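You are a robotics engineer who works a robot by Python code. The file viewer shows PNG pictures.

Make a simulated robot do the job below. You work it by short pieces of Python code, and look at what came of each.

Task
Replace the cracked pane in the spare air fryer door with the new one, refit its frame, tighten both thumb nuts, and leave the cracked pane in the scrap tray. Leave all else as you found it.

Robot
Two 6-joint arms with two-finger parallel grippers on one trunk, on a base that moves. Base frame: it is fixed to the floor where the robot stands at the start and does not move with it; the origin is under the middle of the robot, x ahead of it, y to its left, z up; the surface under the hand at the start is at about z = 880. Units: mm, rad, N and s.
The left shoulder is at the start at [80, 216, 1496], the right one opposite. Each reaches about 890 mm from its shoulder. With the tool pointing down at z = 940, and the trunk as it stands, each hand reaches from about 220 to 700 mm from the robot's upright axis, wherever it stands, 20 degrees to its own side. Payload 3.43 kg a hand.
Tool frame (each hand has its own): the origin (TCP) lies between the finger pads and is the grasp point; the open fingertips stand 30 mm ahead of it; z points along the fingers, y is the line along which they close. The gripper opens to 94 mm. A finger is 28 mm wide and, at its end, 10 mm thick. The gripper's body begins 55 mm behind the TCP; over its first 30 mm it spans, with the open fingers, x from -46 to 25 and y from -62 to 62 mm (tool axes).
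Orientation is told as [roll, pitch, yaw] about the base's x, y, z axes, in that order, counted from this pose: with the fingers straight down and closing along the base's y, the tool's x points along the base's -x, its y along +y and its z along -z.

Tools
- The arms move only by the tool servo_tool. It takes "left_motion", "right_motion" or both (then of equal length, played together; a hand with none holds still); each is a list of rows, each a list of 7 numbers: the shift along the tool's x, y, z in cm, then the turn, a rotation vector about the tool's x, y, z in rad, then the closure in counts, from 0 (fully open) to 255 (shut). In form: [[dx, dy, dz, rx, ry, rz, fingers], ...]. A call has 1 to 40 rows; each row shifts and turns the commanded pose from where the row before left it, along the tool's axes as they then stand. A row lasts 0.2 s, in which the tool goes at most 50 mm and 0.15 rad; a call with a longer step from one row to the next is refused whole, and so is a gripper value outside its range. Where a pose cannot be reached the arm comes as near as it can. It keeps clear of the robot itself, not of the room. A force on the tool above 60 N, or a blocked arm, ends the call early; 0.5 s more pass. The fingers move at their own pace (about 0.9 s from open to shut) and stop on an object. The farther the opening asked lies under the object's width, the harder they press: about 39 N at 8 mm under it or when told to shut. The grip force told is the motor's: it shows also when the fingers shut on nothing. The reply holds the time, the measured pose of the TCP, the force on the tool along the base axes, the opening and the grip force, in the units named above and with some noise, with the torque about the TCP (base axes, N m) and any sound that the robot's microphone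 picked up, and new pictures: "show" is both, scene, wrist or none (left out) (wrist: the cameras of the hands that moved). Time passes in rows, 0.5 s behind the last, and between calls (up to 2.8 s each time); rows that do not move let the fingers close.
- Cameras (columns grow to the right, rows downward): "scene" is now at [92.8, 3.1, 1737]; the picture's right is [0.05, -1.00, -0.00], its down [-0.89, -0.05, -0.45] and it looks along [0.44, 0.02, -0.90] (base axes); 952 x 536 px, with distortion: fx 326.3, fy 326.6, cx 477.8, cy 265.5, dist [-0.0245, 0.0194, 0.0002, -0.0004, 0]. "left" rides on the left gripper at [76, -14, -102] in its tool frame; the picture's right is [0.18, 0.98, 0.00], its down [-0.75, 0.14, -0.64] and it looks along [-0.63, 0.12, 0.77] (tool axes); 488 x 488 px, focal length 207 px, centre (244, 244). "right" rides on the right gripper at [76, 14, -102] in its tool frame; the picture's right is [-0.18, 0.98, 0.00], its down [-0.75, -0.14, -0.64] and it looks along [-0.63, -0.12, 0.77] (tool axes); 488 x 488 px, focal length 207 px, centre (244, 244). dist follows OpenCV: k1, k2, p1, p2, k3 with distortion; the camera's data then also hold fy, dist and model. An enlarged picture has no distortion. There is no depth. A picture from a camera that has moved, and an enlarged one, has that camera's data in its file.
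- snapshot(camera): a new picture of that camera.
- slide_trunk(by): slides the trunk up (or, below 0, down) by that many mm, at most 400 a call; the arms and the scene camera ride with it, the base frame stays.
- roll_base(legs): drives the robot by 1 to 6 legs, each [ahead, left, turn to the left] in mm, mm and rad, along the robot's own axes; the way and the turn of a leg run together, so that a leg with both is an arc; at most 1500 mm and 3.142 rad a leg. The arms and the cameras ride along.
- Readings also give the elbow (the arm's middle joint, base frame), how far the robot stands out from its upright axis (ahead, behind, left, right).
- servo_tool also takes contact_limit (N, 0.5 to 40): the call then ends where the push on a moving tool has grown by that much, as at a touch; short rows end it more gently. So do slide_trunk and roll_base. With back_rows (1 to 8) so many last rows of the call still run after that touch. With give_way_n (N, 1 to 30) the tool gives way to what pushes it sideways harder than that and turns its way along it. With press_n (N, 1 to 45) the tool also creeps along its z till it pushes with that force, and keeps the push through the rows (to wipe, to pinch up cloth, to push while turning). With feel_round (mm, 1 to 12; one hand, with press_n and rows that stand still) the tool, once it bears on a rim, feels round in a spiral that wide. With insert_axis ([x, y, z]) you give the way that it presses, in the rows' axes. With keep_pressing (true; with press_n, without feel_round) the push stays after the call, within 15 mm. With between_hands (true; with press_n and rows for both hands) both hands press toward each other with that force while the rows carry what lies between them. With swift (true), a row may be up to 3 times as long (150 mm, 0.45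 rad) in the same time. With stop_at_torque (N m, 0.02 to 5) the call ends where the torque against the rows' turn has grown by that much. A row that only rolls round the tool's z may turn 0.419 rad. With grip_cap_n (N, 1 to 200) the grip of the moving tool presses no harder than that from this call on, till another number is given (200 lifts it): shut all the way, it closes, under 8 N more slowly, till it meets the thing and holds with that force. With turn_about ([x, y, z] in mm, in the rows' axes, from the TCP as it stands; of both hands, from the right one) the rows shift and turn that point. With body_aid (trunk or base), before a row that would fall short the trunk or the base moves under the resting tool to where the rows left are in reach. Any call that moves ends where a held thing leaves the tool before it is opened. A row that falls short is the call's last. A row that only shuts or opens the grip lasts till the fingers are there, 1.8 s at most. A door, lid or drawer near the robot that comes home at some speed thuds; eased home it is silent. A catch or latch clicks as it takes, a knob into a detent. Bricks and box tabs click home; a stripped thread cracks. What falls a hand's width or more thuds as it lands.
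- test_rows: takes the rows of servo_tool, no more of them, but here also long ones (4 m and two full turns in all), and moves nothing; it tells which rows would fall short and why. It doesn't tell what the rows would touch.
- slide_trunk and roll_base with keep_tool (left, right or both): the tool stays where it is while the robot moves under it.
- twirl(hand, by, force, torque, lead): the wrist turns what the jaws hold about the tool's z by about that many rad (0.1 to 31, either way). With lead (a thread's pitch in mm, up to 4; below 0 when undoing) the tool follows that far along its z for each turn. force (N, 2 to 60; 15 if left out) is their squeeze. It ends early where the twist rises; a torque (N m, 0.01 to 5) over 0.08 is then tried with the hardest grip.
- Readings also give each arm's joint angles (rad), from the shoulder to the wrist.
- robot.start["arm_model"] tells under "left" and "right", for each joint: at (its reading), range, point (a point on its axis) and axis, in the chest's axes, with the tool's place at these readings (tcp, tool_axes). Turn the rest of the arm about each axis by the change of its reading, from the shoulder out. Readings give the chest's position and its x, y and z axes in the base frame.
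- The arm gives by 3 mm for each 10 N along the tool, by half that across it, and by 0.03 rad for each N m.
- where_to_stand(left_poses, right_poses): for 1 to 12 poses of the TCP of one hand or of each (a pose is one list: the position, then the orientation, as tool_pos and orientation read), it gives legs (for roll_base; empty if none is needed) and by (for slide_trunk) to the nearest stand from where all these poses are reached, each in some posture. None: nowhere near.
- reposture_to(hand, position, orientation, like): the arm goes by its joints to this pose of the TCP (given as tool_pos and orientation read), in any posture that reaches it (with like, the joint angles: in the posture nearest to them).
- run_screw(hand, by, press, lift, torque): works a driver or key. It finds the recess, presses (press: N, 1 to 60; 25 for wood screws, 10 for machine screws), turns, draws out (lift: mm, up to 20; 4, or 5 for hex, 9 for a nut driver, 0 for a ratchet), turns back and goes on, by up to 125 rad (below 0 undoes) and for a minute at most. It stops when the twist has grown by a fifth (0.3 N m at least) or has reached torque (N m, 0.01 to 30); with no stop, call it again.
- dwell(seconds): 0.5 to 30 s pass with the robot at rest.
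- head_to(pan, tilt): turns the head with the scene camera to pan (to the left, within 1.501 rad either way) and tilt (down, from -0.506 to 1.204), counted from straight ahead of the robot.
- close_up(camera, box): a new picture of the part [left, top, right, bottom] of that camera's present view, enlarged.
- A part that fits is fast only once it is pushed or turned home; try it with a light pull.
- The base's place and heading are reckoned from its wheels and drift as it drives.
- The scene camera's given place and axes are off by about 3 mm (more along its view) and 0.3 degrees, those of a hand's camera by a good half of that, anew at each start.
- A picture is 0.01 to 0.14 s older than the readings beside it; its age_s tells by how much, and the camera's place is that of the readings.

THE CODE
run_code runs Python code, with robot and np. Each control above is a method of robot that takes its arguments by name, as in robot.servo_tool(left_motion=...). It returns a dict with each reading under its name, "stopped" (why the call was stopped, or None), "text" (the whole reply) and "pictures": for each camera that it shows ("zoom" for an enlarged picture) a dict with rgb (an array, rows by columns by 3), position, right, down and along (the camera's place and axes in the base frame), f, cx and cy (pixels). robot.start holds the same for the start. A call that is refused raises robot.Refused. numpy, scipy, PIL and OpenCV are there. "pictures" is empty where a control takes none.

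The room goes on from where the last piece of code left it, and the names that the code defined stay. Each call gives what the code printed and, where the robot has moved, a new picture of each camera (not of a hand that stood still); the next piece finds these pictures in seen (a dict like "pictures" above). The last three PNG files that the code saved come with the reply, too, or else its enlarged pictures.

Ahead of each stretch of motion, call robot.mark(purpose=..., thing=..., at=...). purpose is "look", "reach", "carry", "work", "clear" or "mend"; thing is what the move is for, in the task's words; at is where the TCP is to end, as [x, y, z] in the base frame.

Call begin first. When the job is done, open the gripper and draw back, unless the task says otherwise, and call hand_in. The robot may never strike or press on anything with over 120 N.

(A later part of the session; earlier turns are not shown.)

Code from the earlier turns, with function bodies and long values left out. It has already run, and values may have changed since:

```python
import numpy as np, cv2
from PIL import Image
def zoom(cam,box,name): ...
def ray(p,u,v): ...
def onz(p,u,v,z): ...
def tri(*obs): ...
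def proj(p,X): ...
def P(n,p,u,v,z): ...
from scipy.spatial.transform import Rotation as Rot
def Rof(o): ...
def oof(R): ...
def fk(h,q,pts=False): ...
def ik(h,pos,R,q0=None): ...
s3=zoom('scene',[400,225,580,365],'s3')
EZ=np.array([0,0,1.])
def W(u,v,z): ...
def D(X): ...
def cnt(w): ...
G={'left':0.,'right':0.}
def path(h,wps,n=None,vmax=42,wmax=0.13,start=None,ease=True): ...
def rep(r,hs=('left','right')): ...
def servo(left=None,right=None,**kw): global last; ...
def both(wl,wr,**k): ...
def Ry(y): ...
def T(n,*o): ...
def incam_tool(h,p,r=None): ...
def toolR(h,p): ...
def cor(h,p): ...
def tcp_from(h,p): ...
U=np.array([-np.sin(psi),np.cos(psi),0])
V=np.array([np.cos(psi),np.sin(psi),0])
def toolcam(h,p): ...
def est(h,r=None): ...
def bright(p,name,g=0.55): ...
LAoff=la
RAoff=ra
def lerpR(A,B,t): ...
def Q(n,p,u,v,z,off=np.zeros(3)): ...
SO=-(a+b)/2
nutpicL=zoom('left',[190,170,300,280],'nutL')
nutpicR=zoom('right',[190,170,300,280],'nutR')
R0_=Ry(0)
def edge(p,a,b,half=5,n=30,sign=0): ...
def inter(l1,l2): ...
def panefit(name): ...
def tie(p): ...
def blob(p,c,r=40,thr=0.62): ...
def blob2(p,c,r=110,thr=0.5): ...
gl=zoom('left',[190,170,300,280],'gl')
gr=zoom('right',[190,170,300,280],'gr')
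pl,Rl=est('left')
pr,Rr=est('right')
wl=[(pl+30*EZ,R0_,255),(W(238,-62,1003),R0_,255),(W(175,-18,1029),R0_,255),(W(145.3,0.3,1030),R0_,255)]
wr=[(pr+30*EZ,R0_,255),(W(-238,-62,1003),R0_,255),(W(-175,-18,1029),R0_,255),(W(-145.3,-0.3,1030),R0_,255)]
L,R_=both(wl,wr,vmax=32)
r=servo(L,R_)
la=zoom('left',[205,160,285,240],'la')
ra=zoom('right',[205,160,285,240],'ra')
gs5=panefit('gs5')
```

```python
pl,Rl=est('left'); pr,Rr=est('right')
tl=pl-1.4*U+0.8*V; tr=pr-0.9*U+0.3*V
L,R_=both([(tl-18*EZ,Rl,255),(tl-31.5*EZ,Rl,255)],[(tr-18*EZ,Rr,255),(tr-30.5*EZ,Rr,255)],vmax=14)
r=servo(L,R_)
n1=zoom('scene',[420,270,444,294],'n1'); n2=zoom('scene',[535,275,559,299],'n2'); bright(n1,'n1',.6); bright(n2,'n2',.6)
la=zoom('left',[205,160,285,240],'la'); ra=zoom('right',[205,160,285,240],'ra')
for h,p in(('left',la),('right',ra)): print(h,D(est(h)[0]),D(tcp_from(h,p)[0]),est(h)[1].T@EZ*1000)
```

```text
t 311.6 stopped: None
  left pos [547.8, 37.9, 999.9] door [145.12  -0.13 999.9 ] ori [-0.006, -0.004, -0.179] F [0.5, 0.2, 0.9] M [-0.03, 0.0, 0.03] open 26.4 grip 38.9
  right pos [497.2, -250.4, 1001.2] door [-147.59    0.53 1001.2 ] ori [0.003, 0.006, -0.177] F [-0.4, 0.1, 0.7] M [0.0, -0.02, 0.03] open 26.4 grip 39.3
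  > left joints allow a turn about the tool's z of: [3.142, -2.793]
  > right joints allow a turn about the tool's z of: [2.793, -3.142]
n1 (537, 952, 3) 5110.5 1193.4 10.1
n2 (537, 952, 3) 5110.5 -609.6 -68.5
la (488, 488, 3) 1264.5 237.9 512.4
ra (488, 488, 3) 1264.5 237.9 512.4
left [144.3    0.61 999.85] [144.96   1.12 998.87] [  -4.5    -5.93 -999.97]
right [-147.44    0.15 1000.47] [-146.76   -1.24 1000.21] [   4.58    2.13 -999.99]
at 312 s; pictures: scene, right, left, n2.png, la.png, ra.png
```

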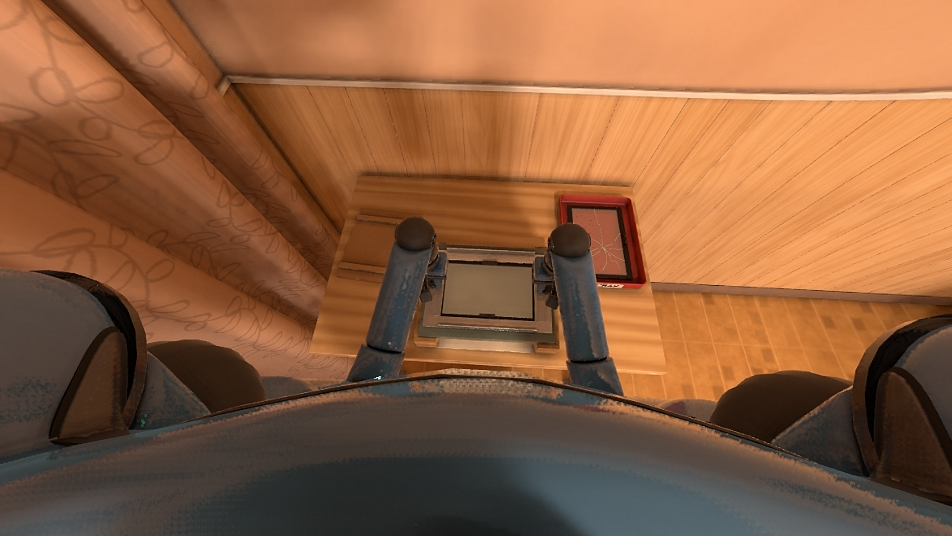

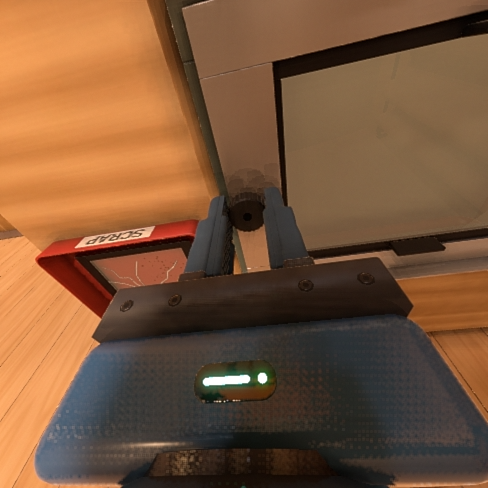

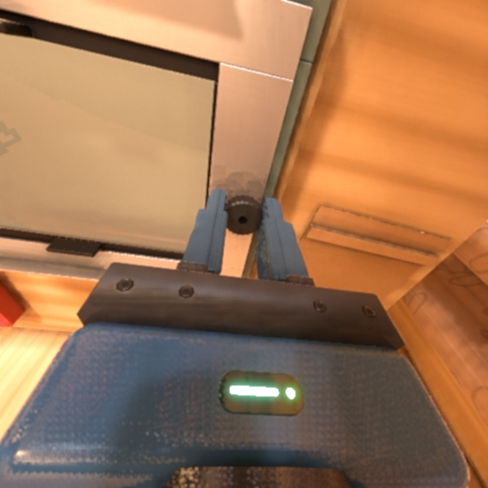

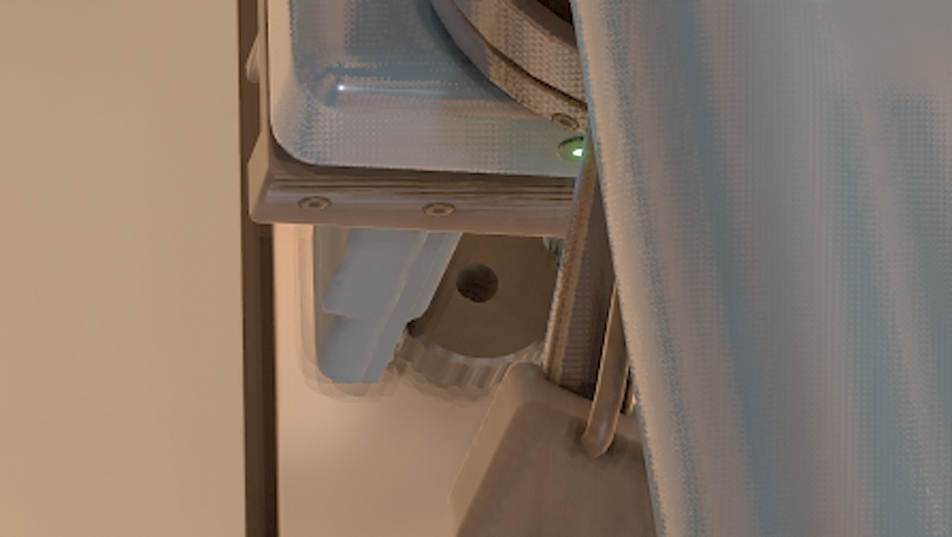

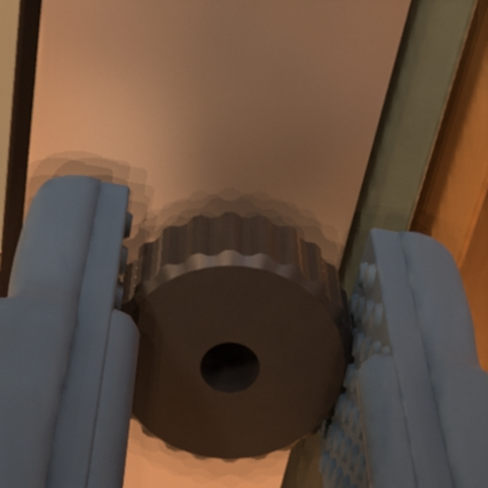

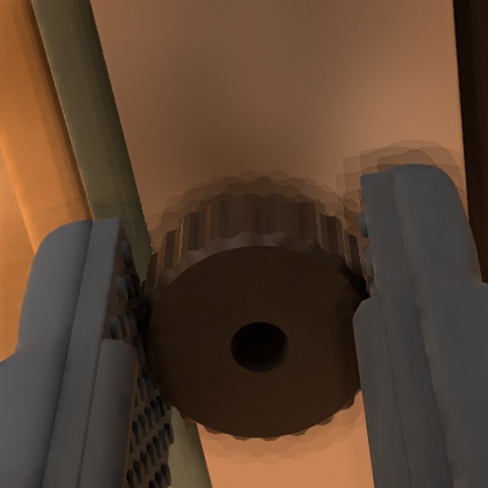

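View /workdir/runs/start0/n1.png

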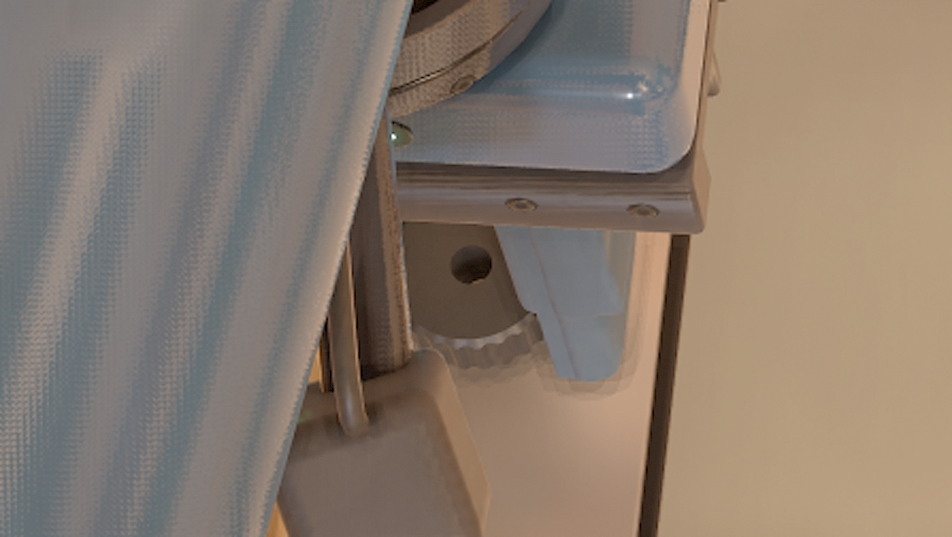

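```python
a=Q('L nut',n1,471,264.5,980.4,SO); b=Q('R nut',n2,477,283.5,981.3,SO)
dl=np.array([145.8,0.5])-a[:2]; dr=np.array([-145.85,0.4])-b[:2]; print(dl,dr)
assert np.abs(np.r_[dl,dr]).max()<2
def dnrows(d,n=10): return [[float(-d[1]/10*0.8),float(d[0]/10*0.8),0.1,0,0,0,255]]+[[0,0,0.15,0,0,0,255]]*n
r=servo(dnrows(dl),dnrows(dr),contact_limit=4)
for h in('left','right'): print(h,D(est(h)[0]))
```

```text
L nut [144.98   0.48 980.4 ]
R nut [-145.58   -1.18  981.3 ]
[0.82 0.02] [-0.27  1.58]
t 313.7 stopped: stopped in row 8 (left hand): the force on the tool changed by as much as was asked; the commanded pose now lies on the row's line, as far along as the tool got
  left pos [549.0, 38.1, 989.1] door [145.53   1.02 989.1 ] ori [-0.004, -0.002, -0.179] F [-0.2, 0.3, 1.6] M [0.06, 0.02, 0.02] open 26.4 grip 39.1
  right pos [496.8, -249.4, 989.7] door [-146.67   -0.03  989.7 ] ori [0.001, 0.006, -0.177] F [0.3, -0.2, -1.8] M [-0.04, 0.05, 0.02] open 26.4 grip 38.9
  > left joints allow a turn about the tool's z of: [3.142, -2.793]
  > right joints allow a turn about the tool's z of: [2.793, -3.142]
  > stopped in row 8 (left hand): the force on the tool changed by as much as was asked; the commanded pose now lies on the row's line, as far along as the tool got
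left [145.04   0.9  989.2 ]
right [-146.91    0.42  989.7 ]
at 314 s; pictures: scene, right, left
```

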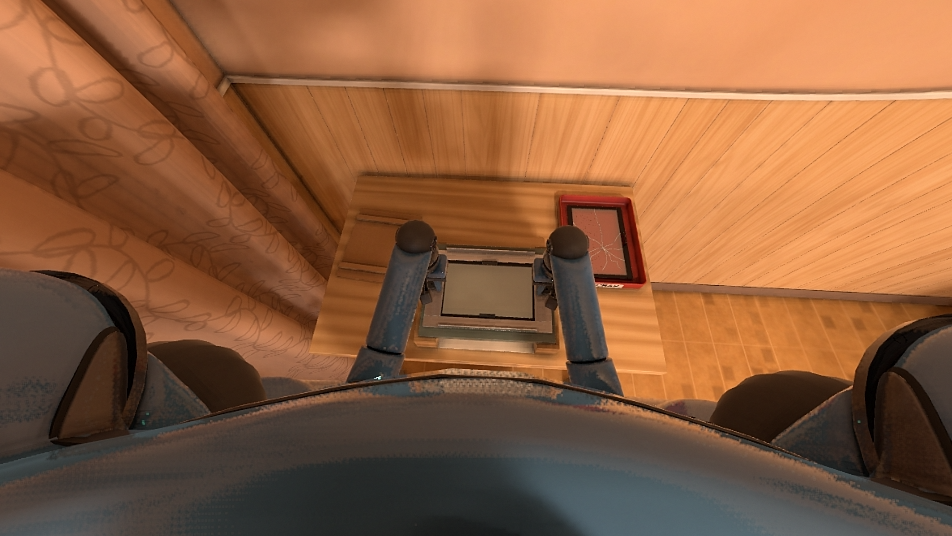

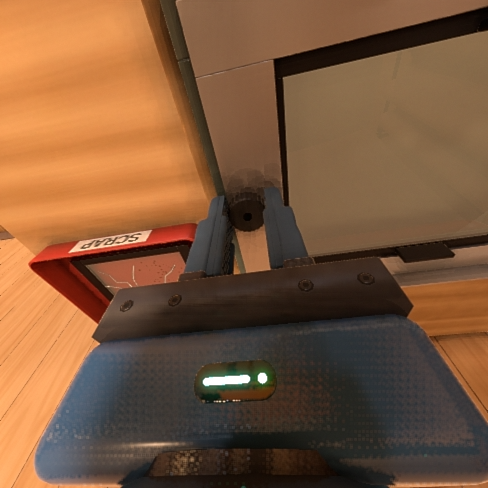

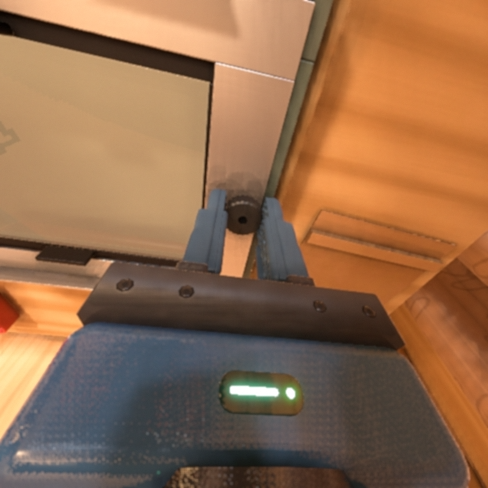

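```python
r=servo(right=[[0,0,0.1,0,0,0,255]]*4,contact_limit=3)
print(D(est('right')[0]))
assert est('right')[0][2]<991
robot.mark(purpose='work',thing='left thumb nut',at=[float(x) for x in est('left')[0]-4.5*EZ])
r=robot.twirl(hand='left',by=31,force=20,torque=0.5,lead=1.0); last=r
rep(r,['left']); print(D(est('left')[0]))
la=zoom('left',[190,170,300,280],'la'); bright(la,'la')
```

```text
t 314.9 stopped: stopped in row 3 (right hand): the force on the tool changed by as much as was asked; the commanded pose now lies on the row's line, as far along as the tool got
  right pos [496.8, -249.4, 989.7] door [-146.67   -0.03  989.7 ] ori [0.001, 0.006, -0.177] F [0.8, 0.0, -0.1] M [-0.01, 0.08, 0.0] open 26.4 grip 39.1
  > right joints allow a turn about the tool's z of: [2.793, -3.142]
  > stopped in row 3 (right hand): the force on the tool changed by as much as was asked; the commanded pose now lies on the row's line, as far along as the tool got
[-146.88    0.36  989.74]
t 373.4 stopped: None
  left pos [548.8, 37.4, 986.1] door [144.8    0.95 986.1 ] ori [-0.01, -0.016, -2.973] F [0.4, 0.1, -0.1] M [-0.02, 0.04, -0.01] open 41.5 grip 0.0
  > left_mean force: [-0.01, 0.0, 0.32]
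  > right_mean force: [-0.25, 0.12, 0.96]
  > fingers rolled: 18.5
  > strokes: 7
[145.05   0.82 985.81]
la (488, 488, 3) 919.6 239.6 328.3
at 373 s; pictures: scene, left, la.png
```

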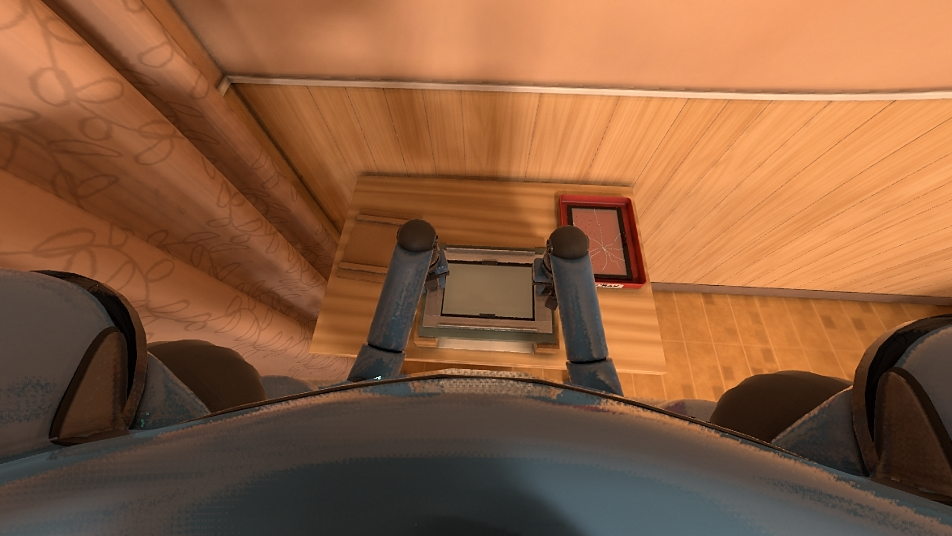

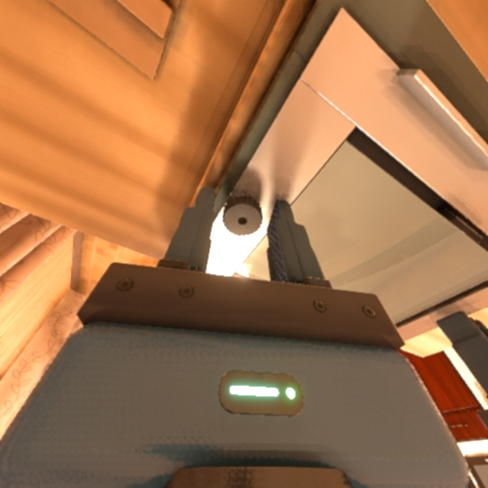

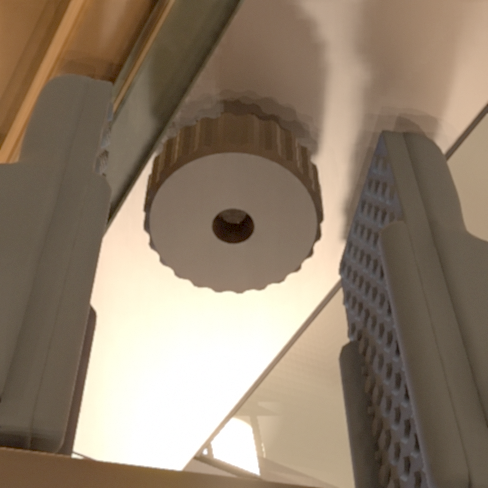

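```python
r=robot.twirl(hand='left',by=17,force=20,torque=0.5,lead=1.0); last=r
rep(r,['left']); print(D(est('left')[0]))
la=zoom('left',[190,170,300,280],'la'); bright(la,'la')
```

```text
t 417.1 stopped: it turns too hard, or the strokes slip, at about 0.34 N m
  left pos [549.0, 37.7, 984.3] door [145.13   1.09 984.3 ] ori [-0.007, 0.013, -1.008] F [0.8, -0.3, 0.2] M [0.02, 0.04, -0.01] open 41.2 grip 0.1
  > left_mean force: [-0.18, -0.03, 0.51]
  > right_mean force: [-0.12, 0.11, 0.87]
  > fingers rolled: 7.243
  > strokes: 5
  > stopped: it turns too hard, or the strokes slip, at about 0.34 N m
[144.74   1.32 984.59]
la (488, 488, 3) 919.6 239.6 328.3
at 417 s; pictures: scene, left, la.png
```

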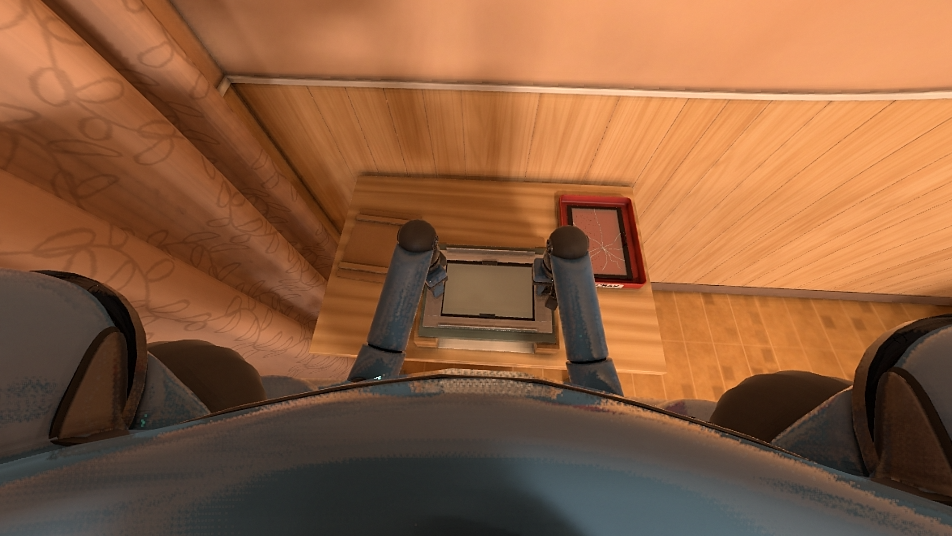

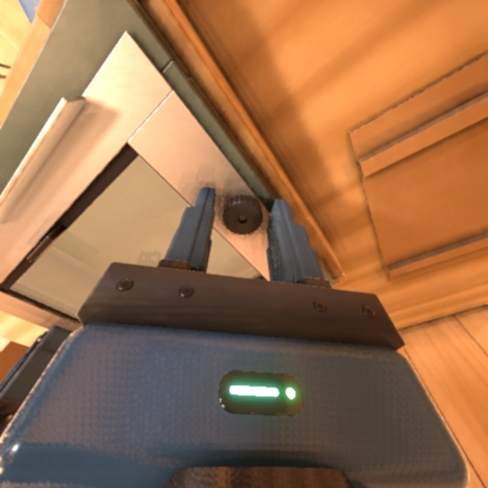

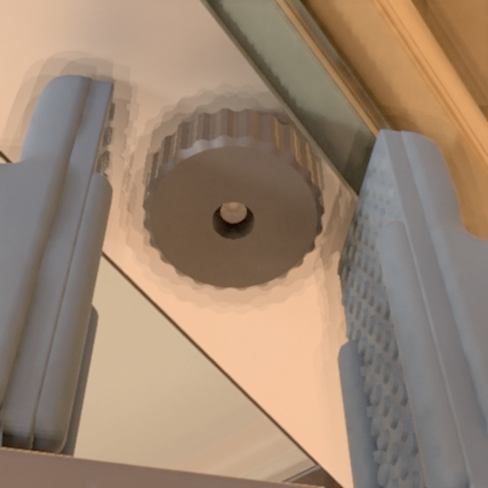

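```python
tightL=la
robot.mark(purpose='work',thing='right thumb nut',at=[float(x) for x in est('right')[0]-4.5*EZ])
r=robot.twirl(hand='right',by=31,force=20,torque=0.5,lead=1.0); last=r
rep(r,['right']); print(D(est('right')[0]))
ra=zoom('right',[190,170,300,280],'ra'); bright(ra,'ra')
```

```text
t 476.7 stopped: None
  right pos [496.2, -249.7, 985.5] door [-147.07   -0.57  985.5 ] ori [-0.004, 0.004, -2.634] F [0.4, 1.0, -0.7] M [0.03, 0.02, 0.01] open 41.7 grip 0.0
  > left_mean force: [-0.05, -0.1, -0.06]
  > right_mean force: [-0.09, 0.08, 0.24]
  > fingers rolled: 18.151
  > strokes: 7
[-147.23   -0.09  986.24]
ra (488, 488, 3) 919.6 239.6 328.3
at 477 s; pictures: scene, right, ra.png
```

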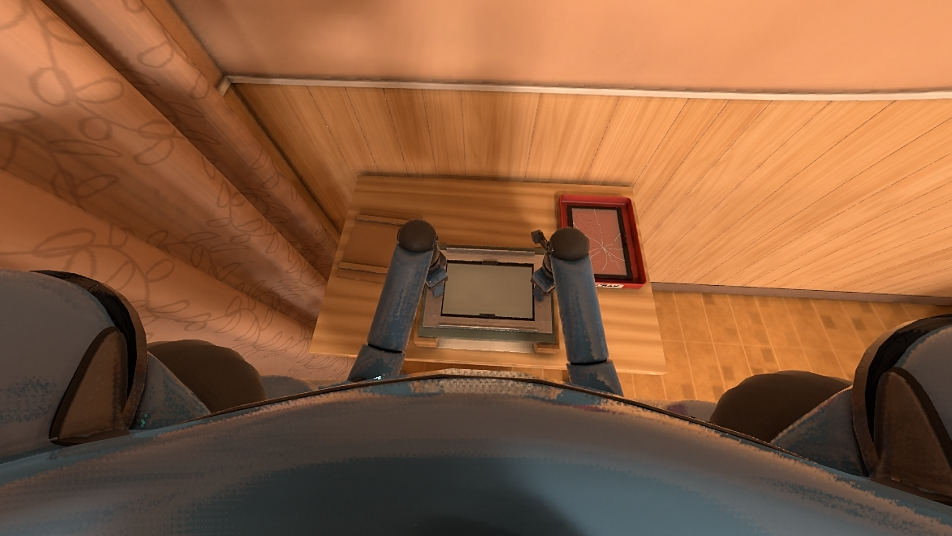

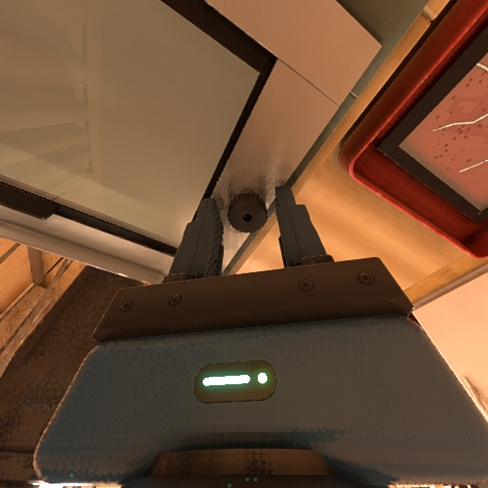

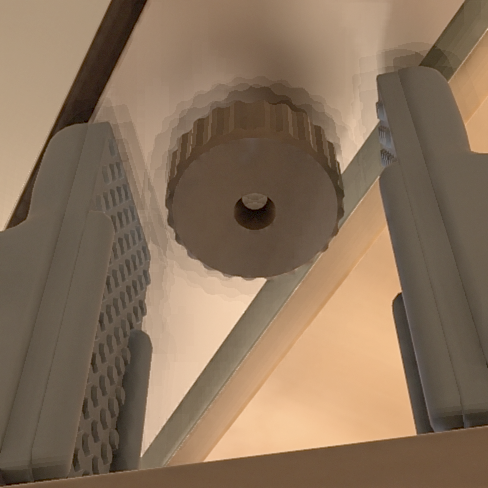

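```python
r=robot.twirl(hand='right',by=17,force=20,torque=0.5,lead=1.0); last=r
rep(r,['right']); print(D(est('right')[0]))
ra=zoom('right',[190,170,300,280],'ra'); bright(ra,'ra')
la=zoom('left',[190,170,300,280],'la'); bright(la,'la')
gs6=panefit('gs6')
```

```text
t 520.9 stopped: it turns too hard, or the strokes slip, at about 0.34 N m
  right pos [498.7, -250.1, 984.5] door [-147.03    1.96  984.5 ] ori [0.003, 0.007, -1.096] F [0.0, -0.3, -0.5] M [0.0, 0.01, -0.02] open 41.4 grip 0.1
  > left_mean force: [0.0, 0.25, -0.01]
  > right_mean force: [-0.08, 0.11, 0.37]
  > fingers rolled: 7.679
  > strokes: 5
  > stopped: it turns too hard, or the strokes slip, at about 0.34 N m
[-147.55    1.53  984.98]
ra (488, 488, 3) 919.6 239.6 328.3
la (488, 488, 3) 919.6 239.6 328.3
gs6 (537, 952, 3) 1937.5 403.0 152.2
at 521 s; pictures: scene, right, ra.png, la.png, gs6.png
```

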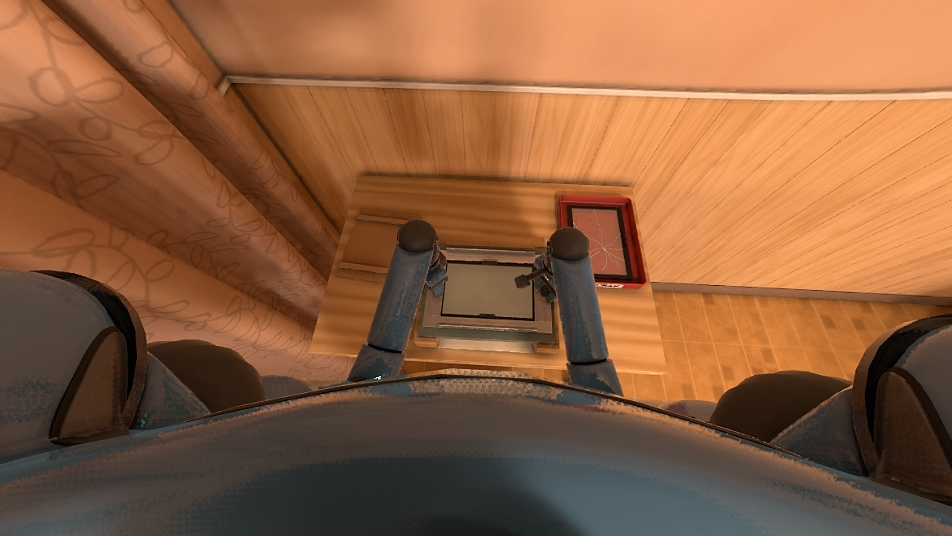

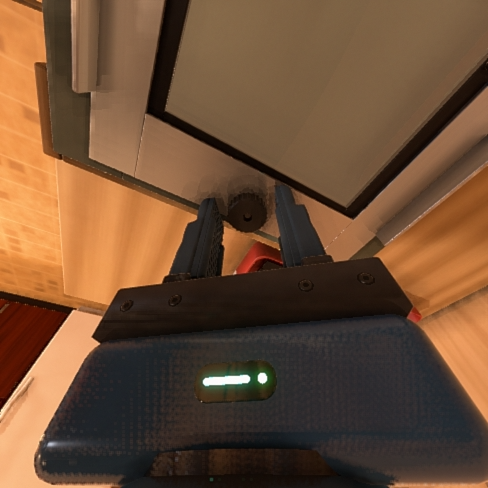

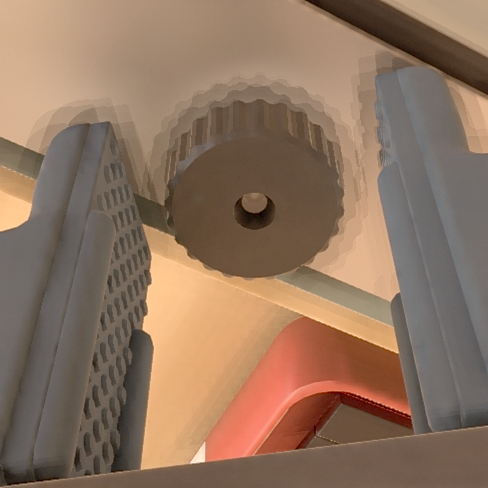

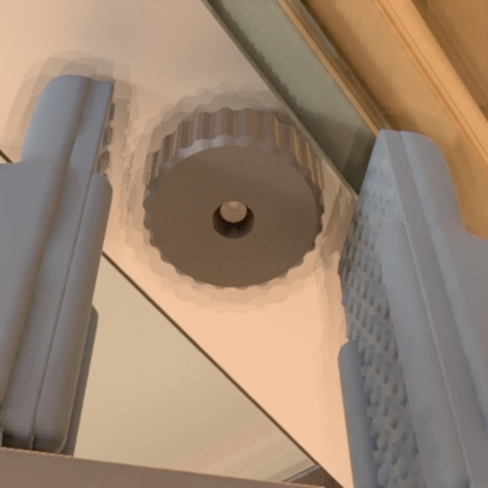

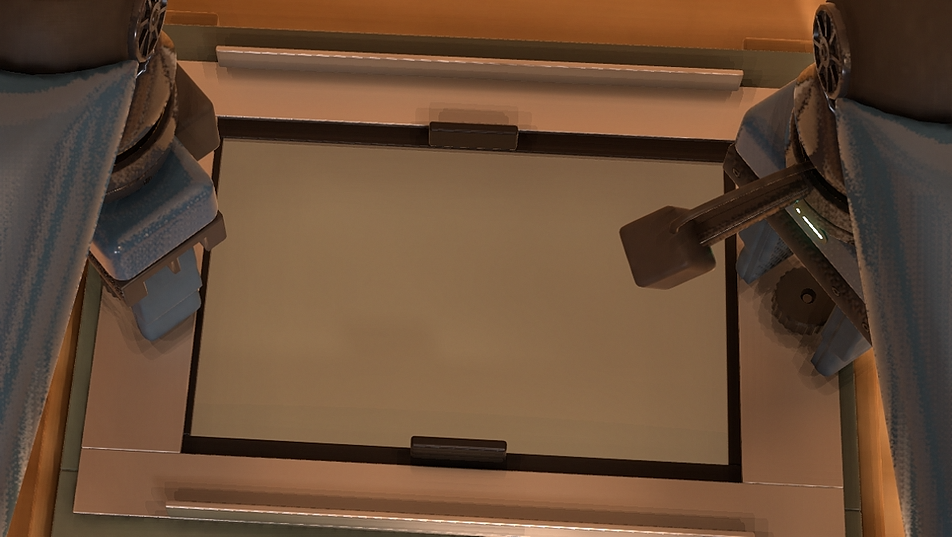

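```python
def sh(a,b,box):
    x0,y0,x1,y1=box
    A=a['rgb'][y0:y1,x0:x1].astype(np.float32).mean(2);B=b['rgb'][y0:y1,x0:x1].astype(np.float32).mean(2)
    return np.round(cv2.phaseCorrelate(A,B,cv2.createHanningWindow(A.shape[::-1],cv2.CV_32F))[0],2)
print('nut',sh(tightL,la,(135,95,335,300)),'frame edge',edge(tightL,(130,285),(270,420))[0],edge(la,(130,285),(270,420))[0],edge(tightL,(130,285),(270,420))[1])
pl,Rl=est('left'); pr,Rr=est('right')
wl=[(pl+28*EZ,Rl,110),(W(200,0,1036),lerpR(Rl,R0_,.45),40),(W(285,10,1050),R0_,0)]
wr=[(pr+28*EZ,Rr,110),(W(-200,0,1036),lerpR(Rr,R0_,.45),40),(W(-285,10,1050),R0_,0)]
G['left']=G['right']=142
L,R_=both(wl,wr,vmax=32)
print(len(L),robot.test_rows(left_motion=L,right_motion=R_)['text'])
robot.mark(purpose='clear',thing='thumb nuts',at=[float(x) for x in W(285,10,1050)])
r=servo(L,R_)
f1=zoom('scene',[400,225,580,365],'f1'); f2=zoom('scene',[300,160,680,385],'f2')
print('nuts now',D(onz(f1,256,222,965))+SO, 'start frame',s3['position'],f1['position'])
Image.fromarray(np.vstack([s3['rgb'][40:500],f1['rgb'][40:500]])).save('cmp.png')
```

```text
nut [ 0.04 -0.64] frame edge [202.93 349.46] [203.07 349.32] [0.71 0.7 ]
12 left hand would fall short: row 5, 7, 9 (row 5: joint 5 at its end (1 is at the shoulder); short by 10.0 mm and 0.07 rad; no clear posture reaches the last pose from here; it does with the base -100.0 mm ahead and 0.0 to the left; it does with the tool turned by [0.157, -0.209, 0.0] rad about the base axes; with body_aid the robot looks for a place from which the rows are in reach)
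right hand would fall short: row 6, 8, 10 (row 6: joint 5 at its end (1 is at the shoulder); short by 19.0 mm and 0.14 rad; no clear posture reaches the last pose from here; it does with the base -71.0 mm ahead and 71.0 to the left; it does with the tool turned by [0.157, -0.209, 0.0] rad about the base axes; with body_aid the robot looks for a place from which the rows are in reach)
t 522.5 stopped: None
  left pos [550.8, 61.6, 1026.5] door [ 168.98   -1.32 1026.5 ] ori [-0.007, 0.008, -0.83] F [0.4, -0.9, 0.5] M [0.04, -0.01, 0.01] open 73.2 grip 0.0
  right pos [488.7, -282.0, 1029.6] door [-180.19   -2.3  1029.6 ] ori [0.002, 0.002, -0.821] F [-1.0, 0.7, 0.7] M [0.01, 0.01, -0.01] open 74.3 grip 0.0
  > left hand out of reach, approached as far as the arm can: row 5 (row 5: joint 5 at its end (1 is at the shoulder); short by 10.0 mm and 0.07 rad)
  > left joints allow a turn about the tool's z of: [2.443, -3.491]
  > right joints allow a turn about the tool's z of: [0.0, 0.0]
f1 (537, 952, 3) 1247.9 428.8 155.0
f2 (537, 952, 3) 772.9 446.3 251.7
nuts now [144.67   3.58 965.  ] start frame [ 206.9  -41.5 1737.2] [ 209.6  -43.1 1737. ]
at 523 s; pictures: scene, right, left, f1.png, f2.png, cmp.png
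```

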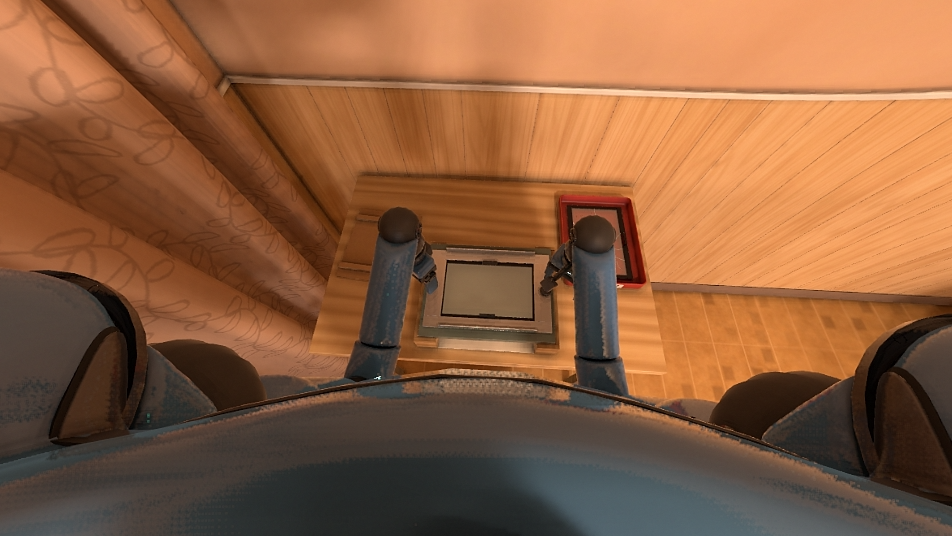

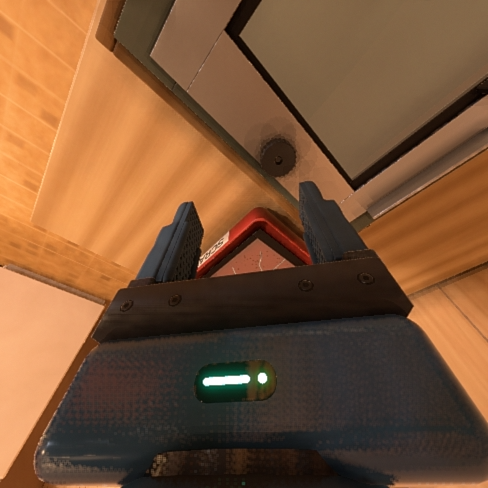

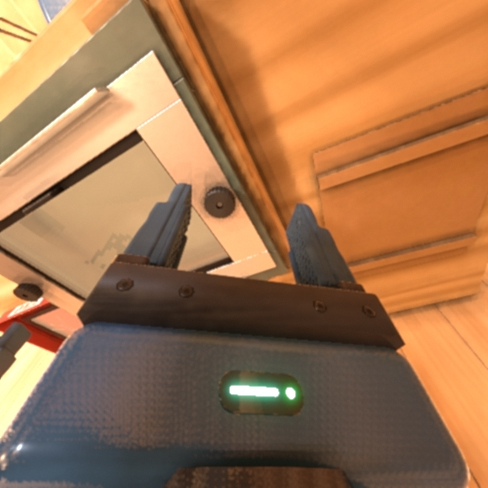

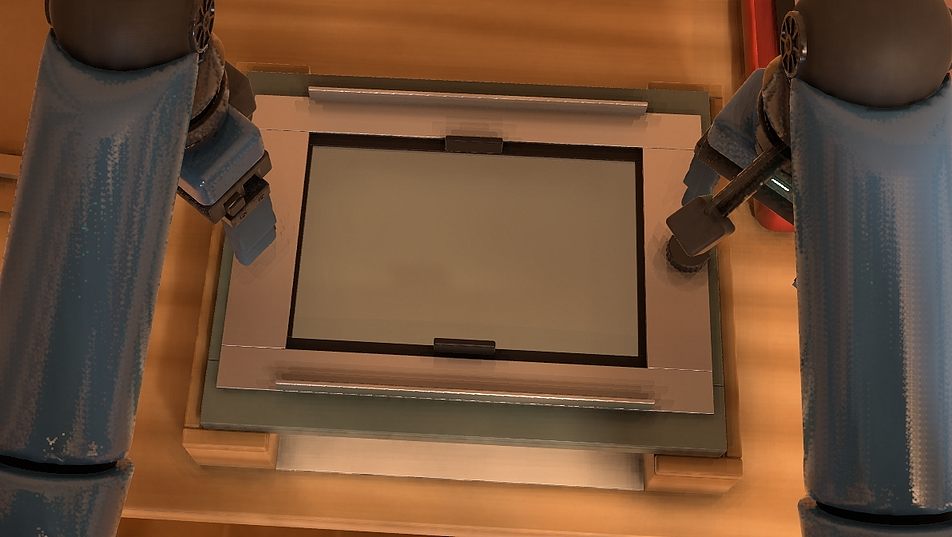

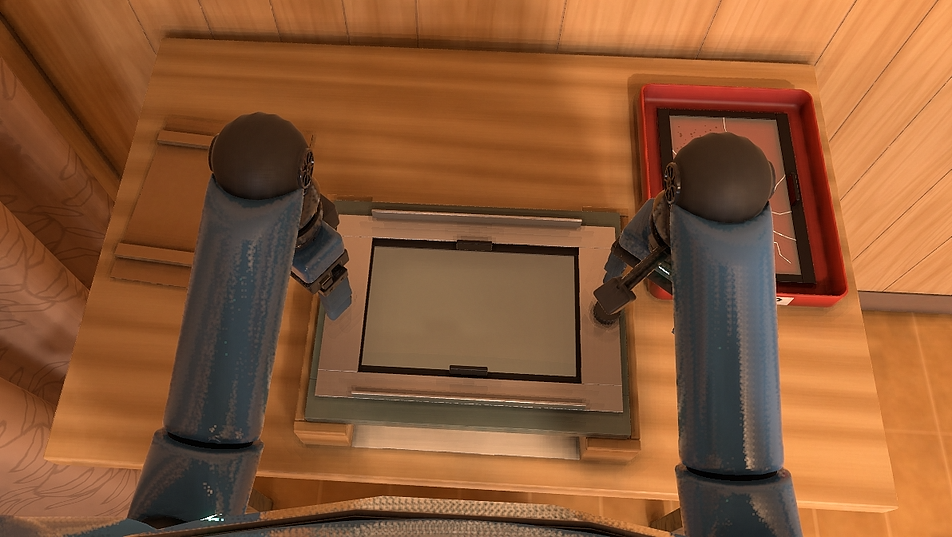

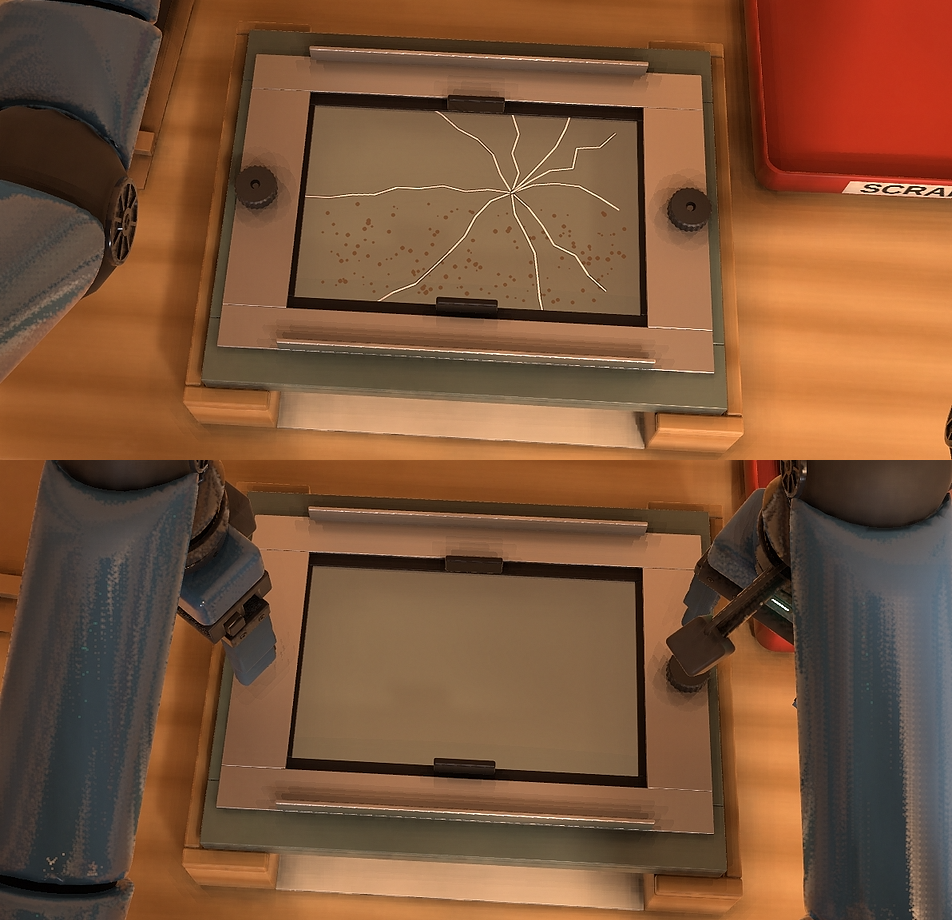

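```python
G['left']=G['right']=55
def tipped(R,a): return Rot.from_rotvec(-a*U).as_matrix()@R
pl,Rl=est('left'); pr,Rr=est('right')
for a,z in((0.4,1075),(0.5,1075),(0.5,1060),(0.6,1060)):
    wl=[(W(290,15,z),tipped(lerpR(Rl,R0_,.6),a),0)]; wr=[(W(-290,15,z),tipped(lerpR(Rr,R0_,.6),a),0)]
    L,R_=both(wl,wr,vmax=32); t=robot.test_rows(left_motion=L,right_motion=R_)['text']; print(a,z,len(L),t[:200])
    if 'every row' in t: break
assert 'every row' in t
robot.mark(purpose='clear',thing='thumb nuts',at=[float(x) for x in W(290,15,z)])
r=servo(L,R_)
f1=zoom('scene',[400,225,580,365],'f1'); f2=zoom('scene',[300,160,680,385],'f2')
```

```text
0.4 1075 7 every row is in reach
t 524.4 stopped: None
  left pos [589.4, 178.4, 1076.6] door [ 290.73   16.23 1076.6 ] ori [0.11, -0.384, -0.464] F [-0.3, 0.2, 0.2] M [-0.01, -0.02, -0.01] open 93.0 grip 0.2
  right pos [486.3, -392.5, 1075.9] door [-289.4    14.68 1075.9 ] ori [0.108, -0.382, -0.454] F [0.2, 0.5, -0.4] M [0.0, 0.02, 0.01] open 92.1 grip 0.1
  > left joints allow a turn about the tool's z of: [2.443, -3.491]
  > right joints allow a turn about the tool's z of: [2.967, -2.967]
f1 (537, 952, 3) 1247.9 428.8 155.0
f2 (537, 952, 3) 772.9 446.3 251.7
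at 524 s; pictures: scene, right, left, f1.png, f2.png
```

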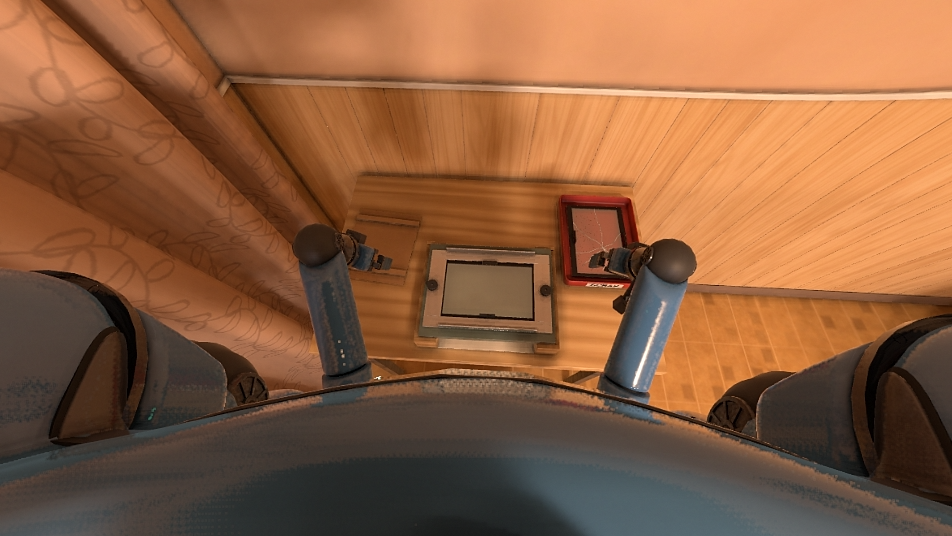

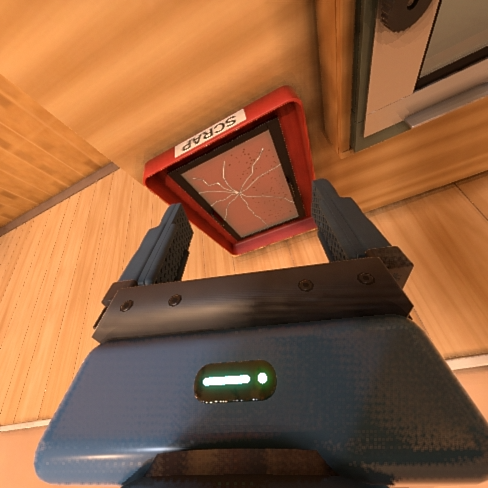

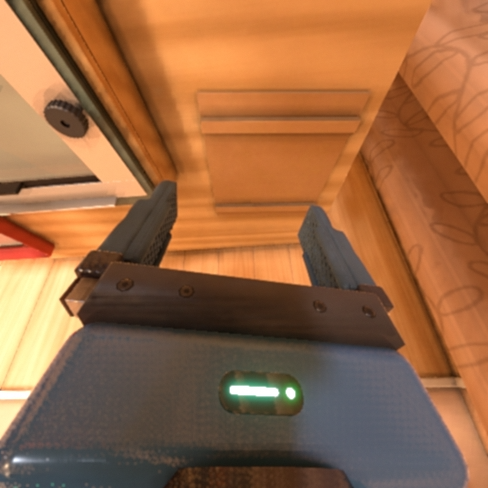

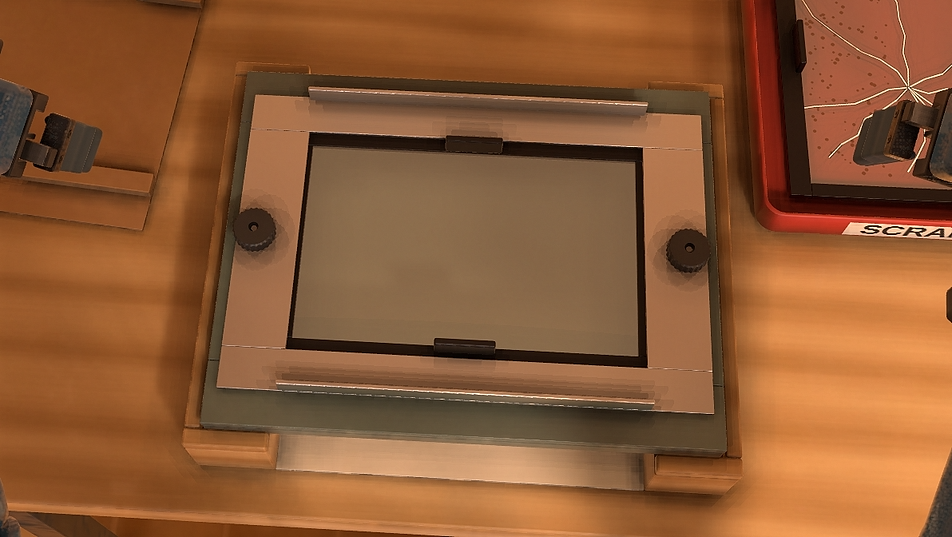

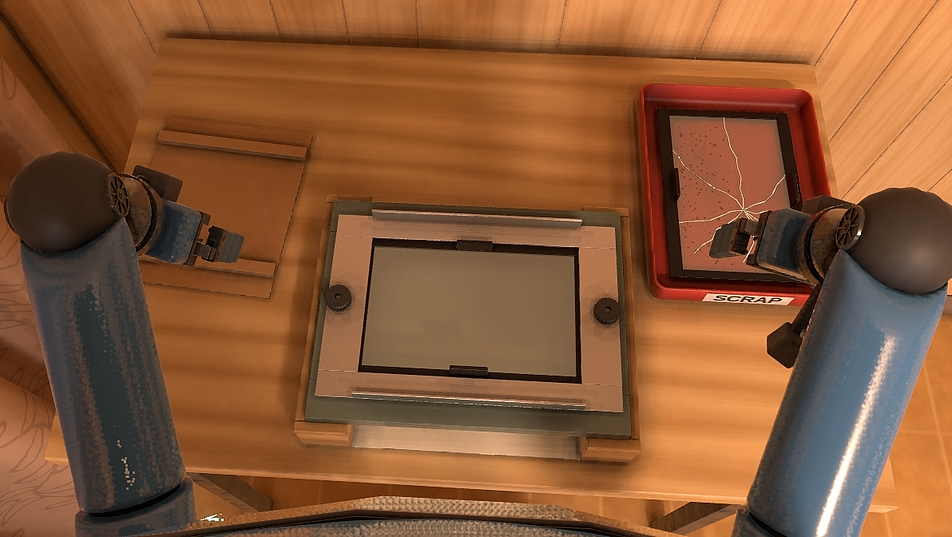

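Request:
hand_in()

```text
Handed in.
```

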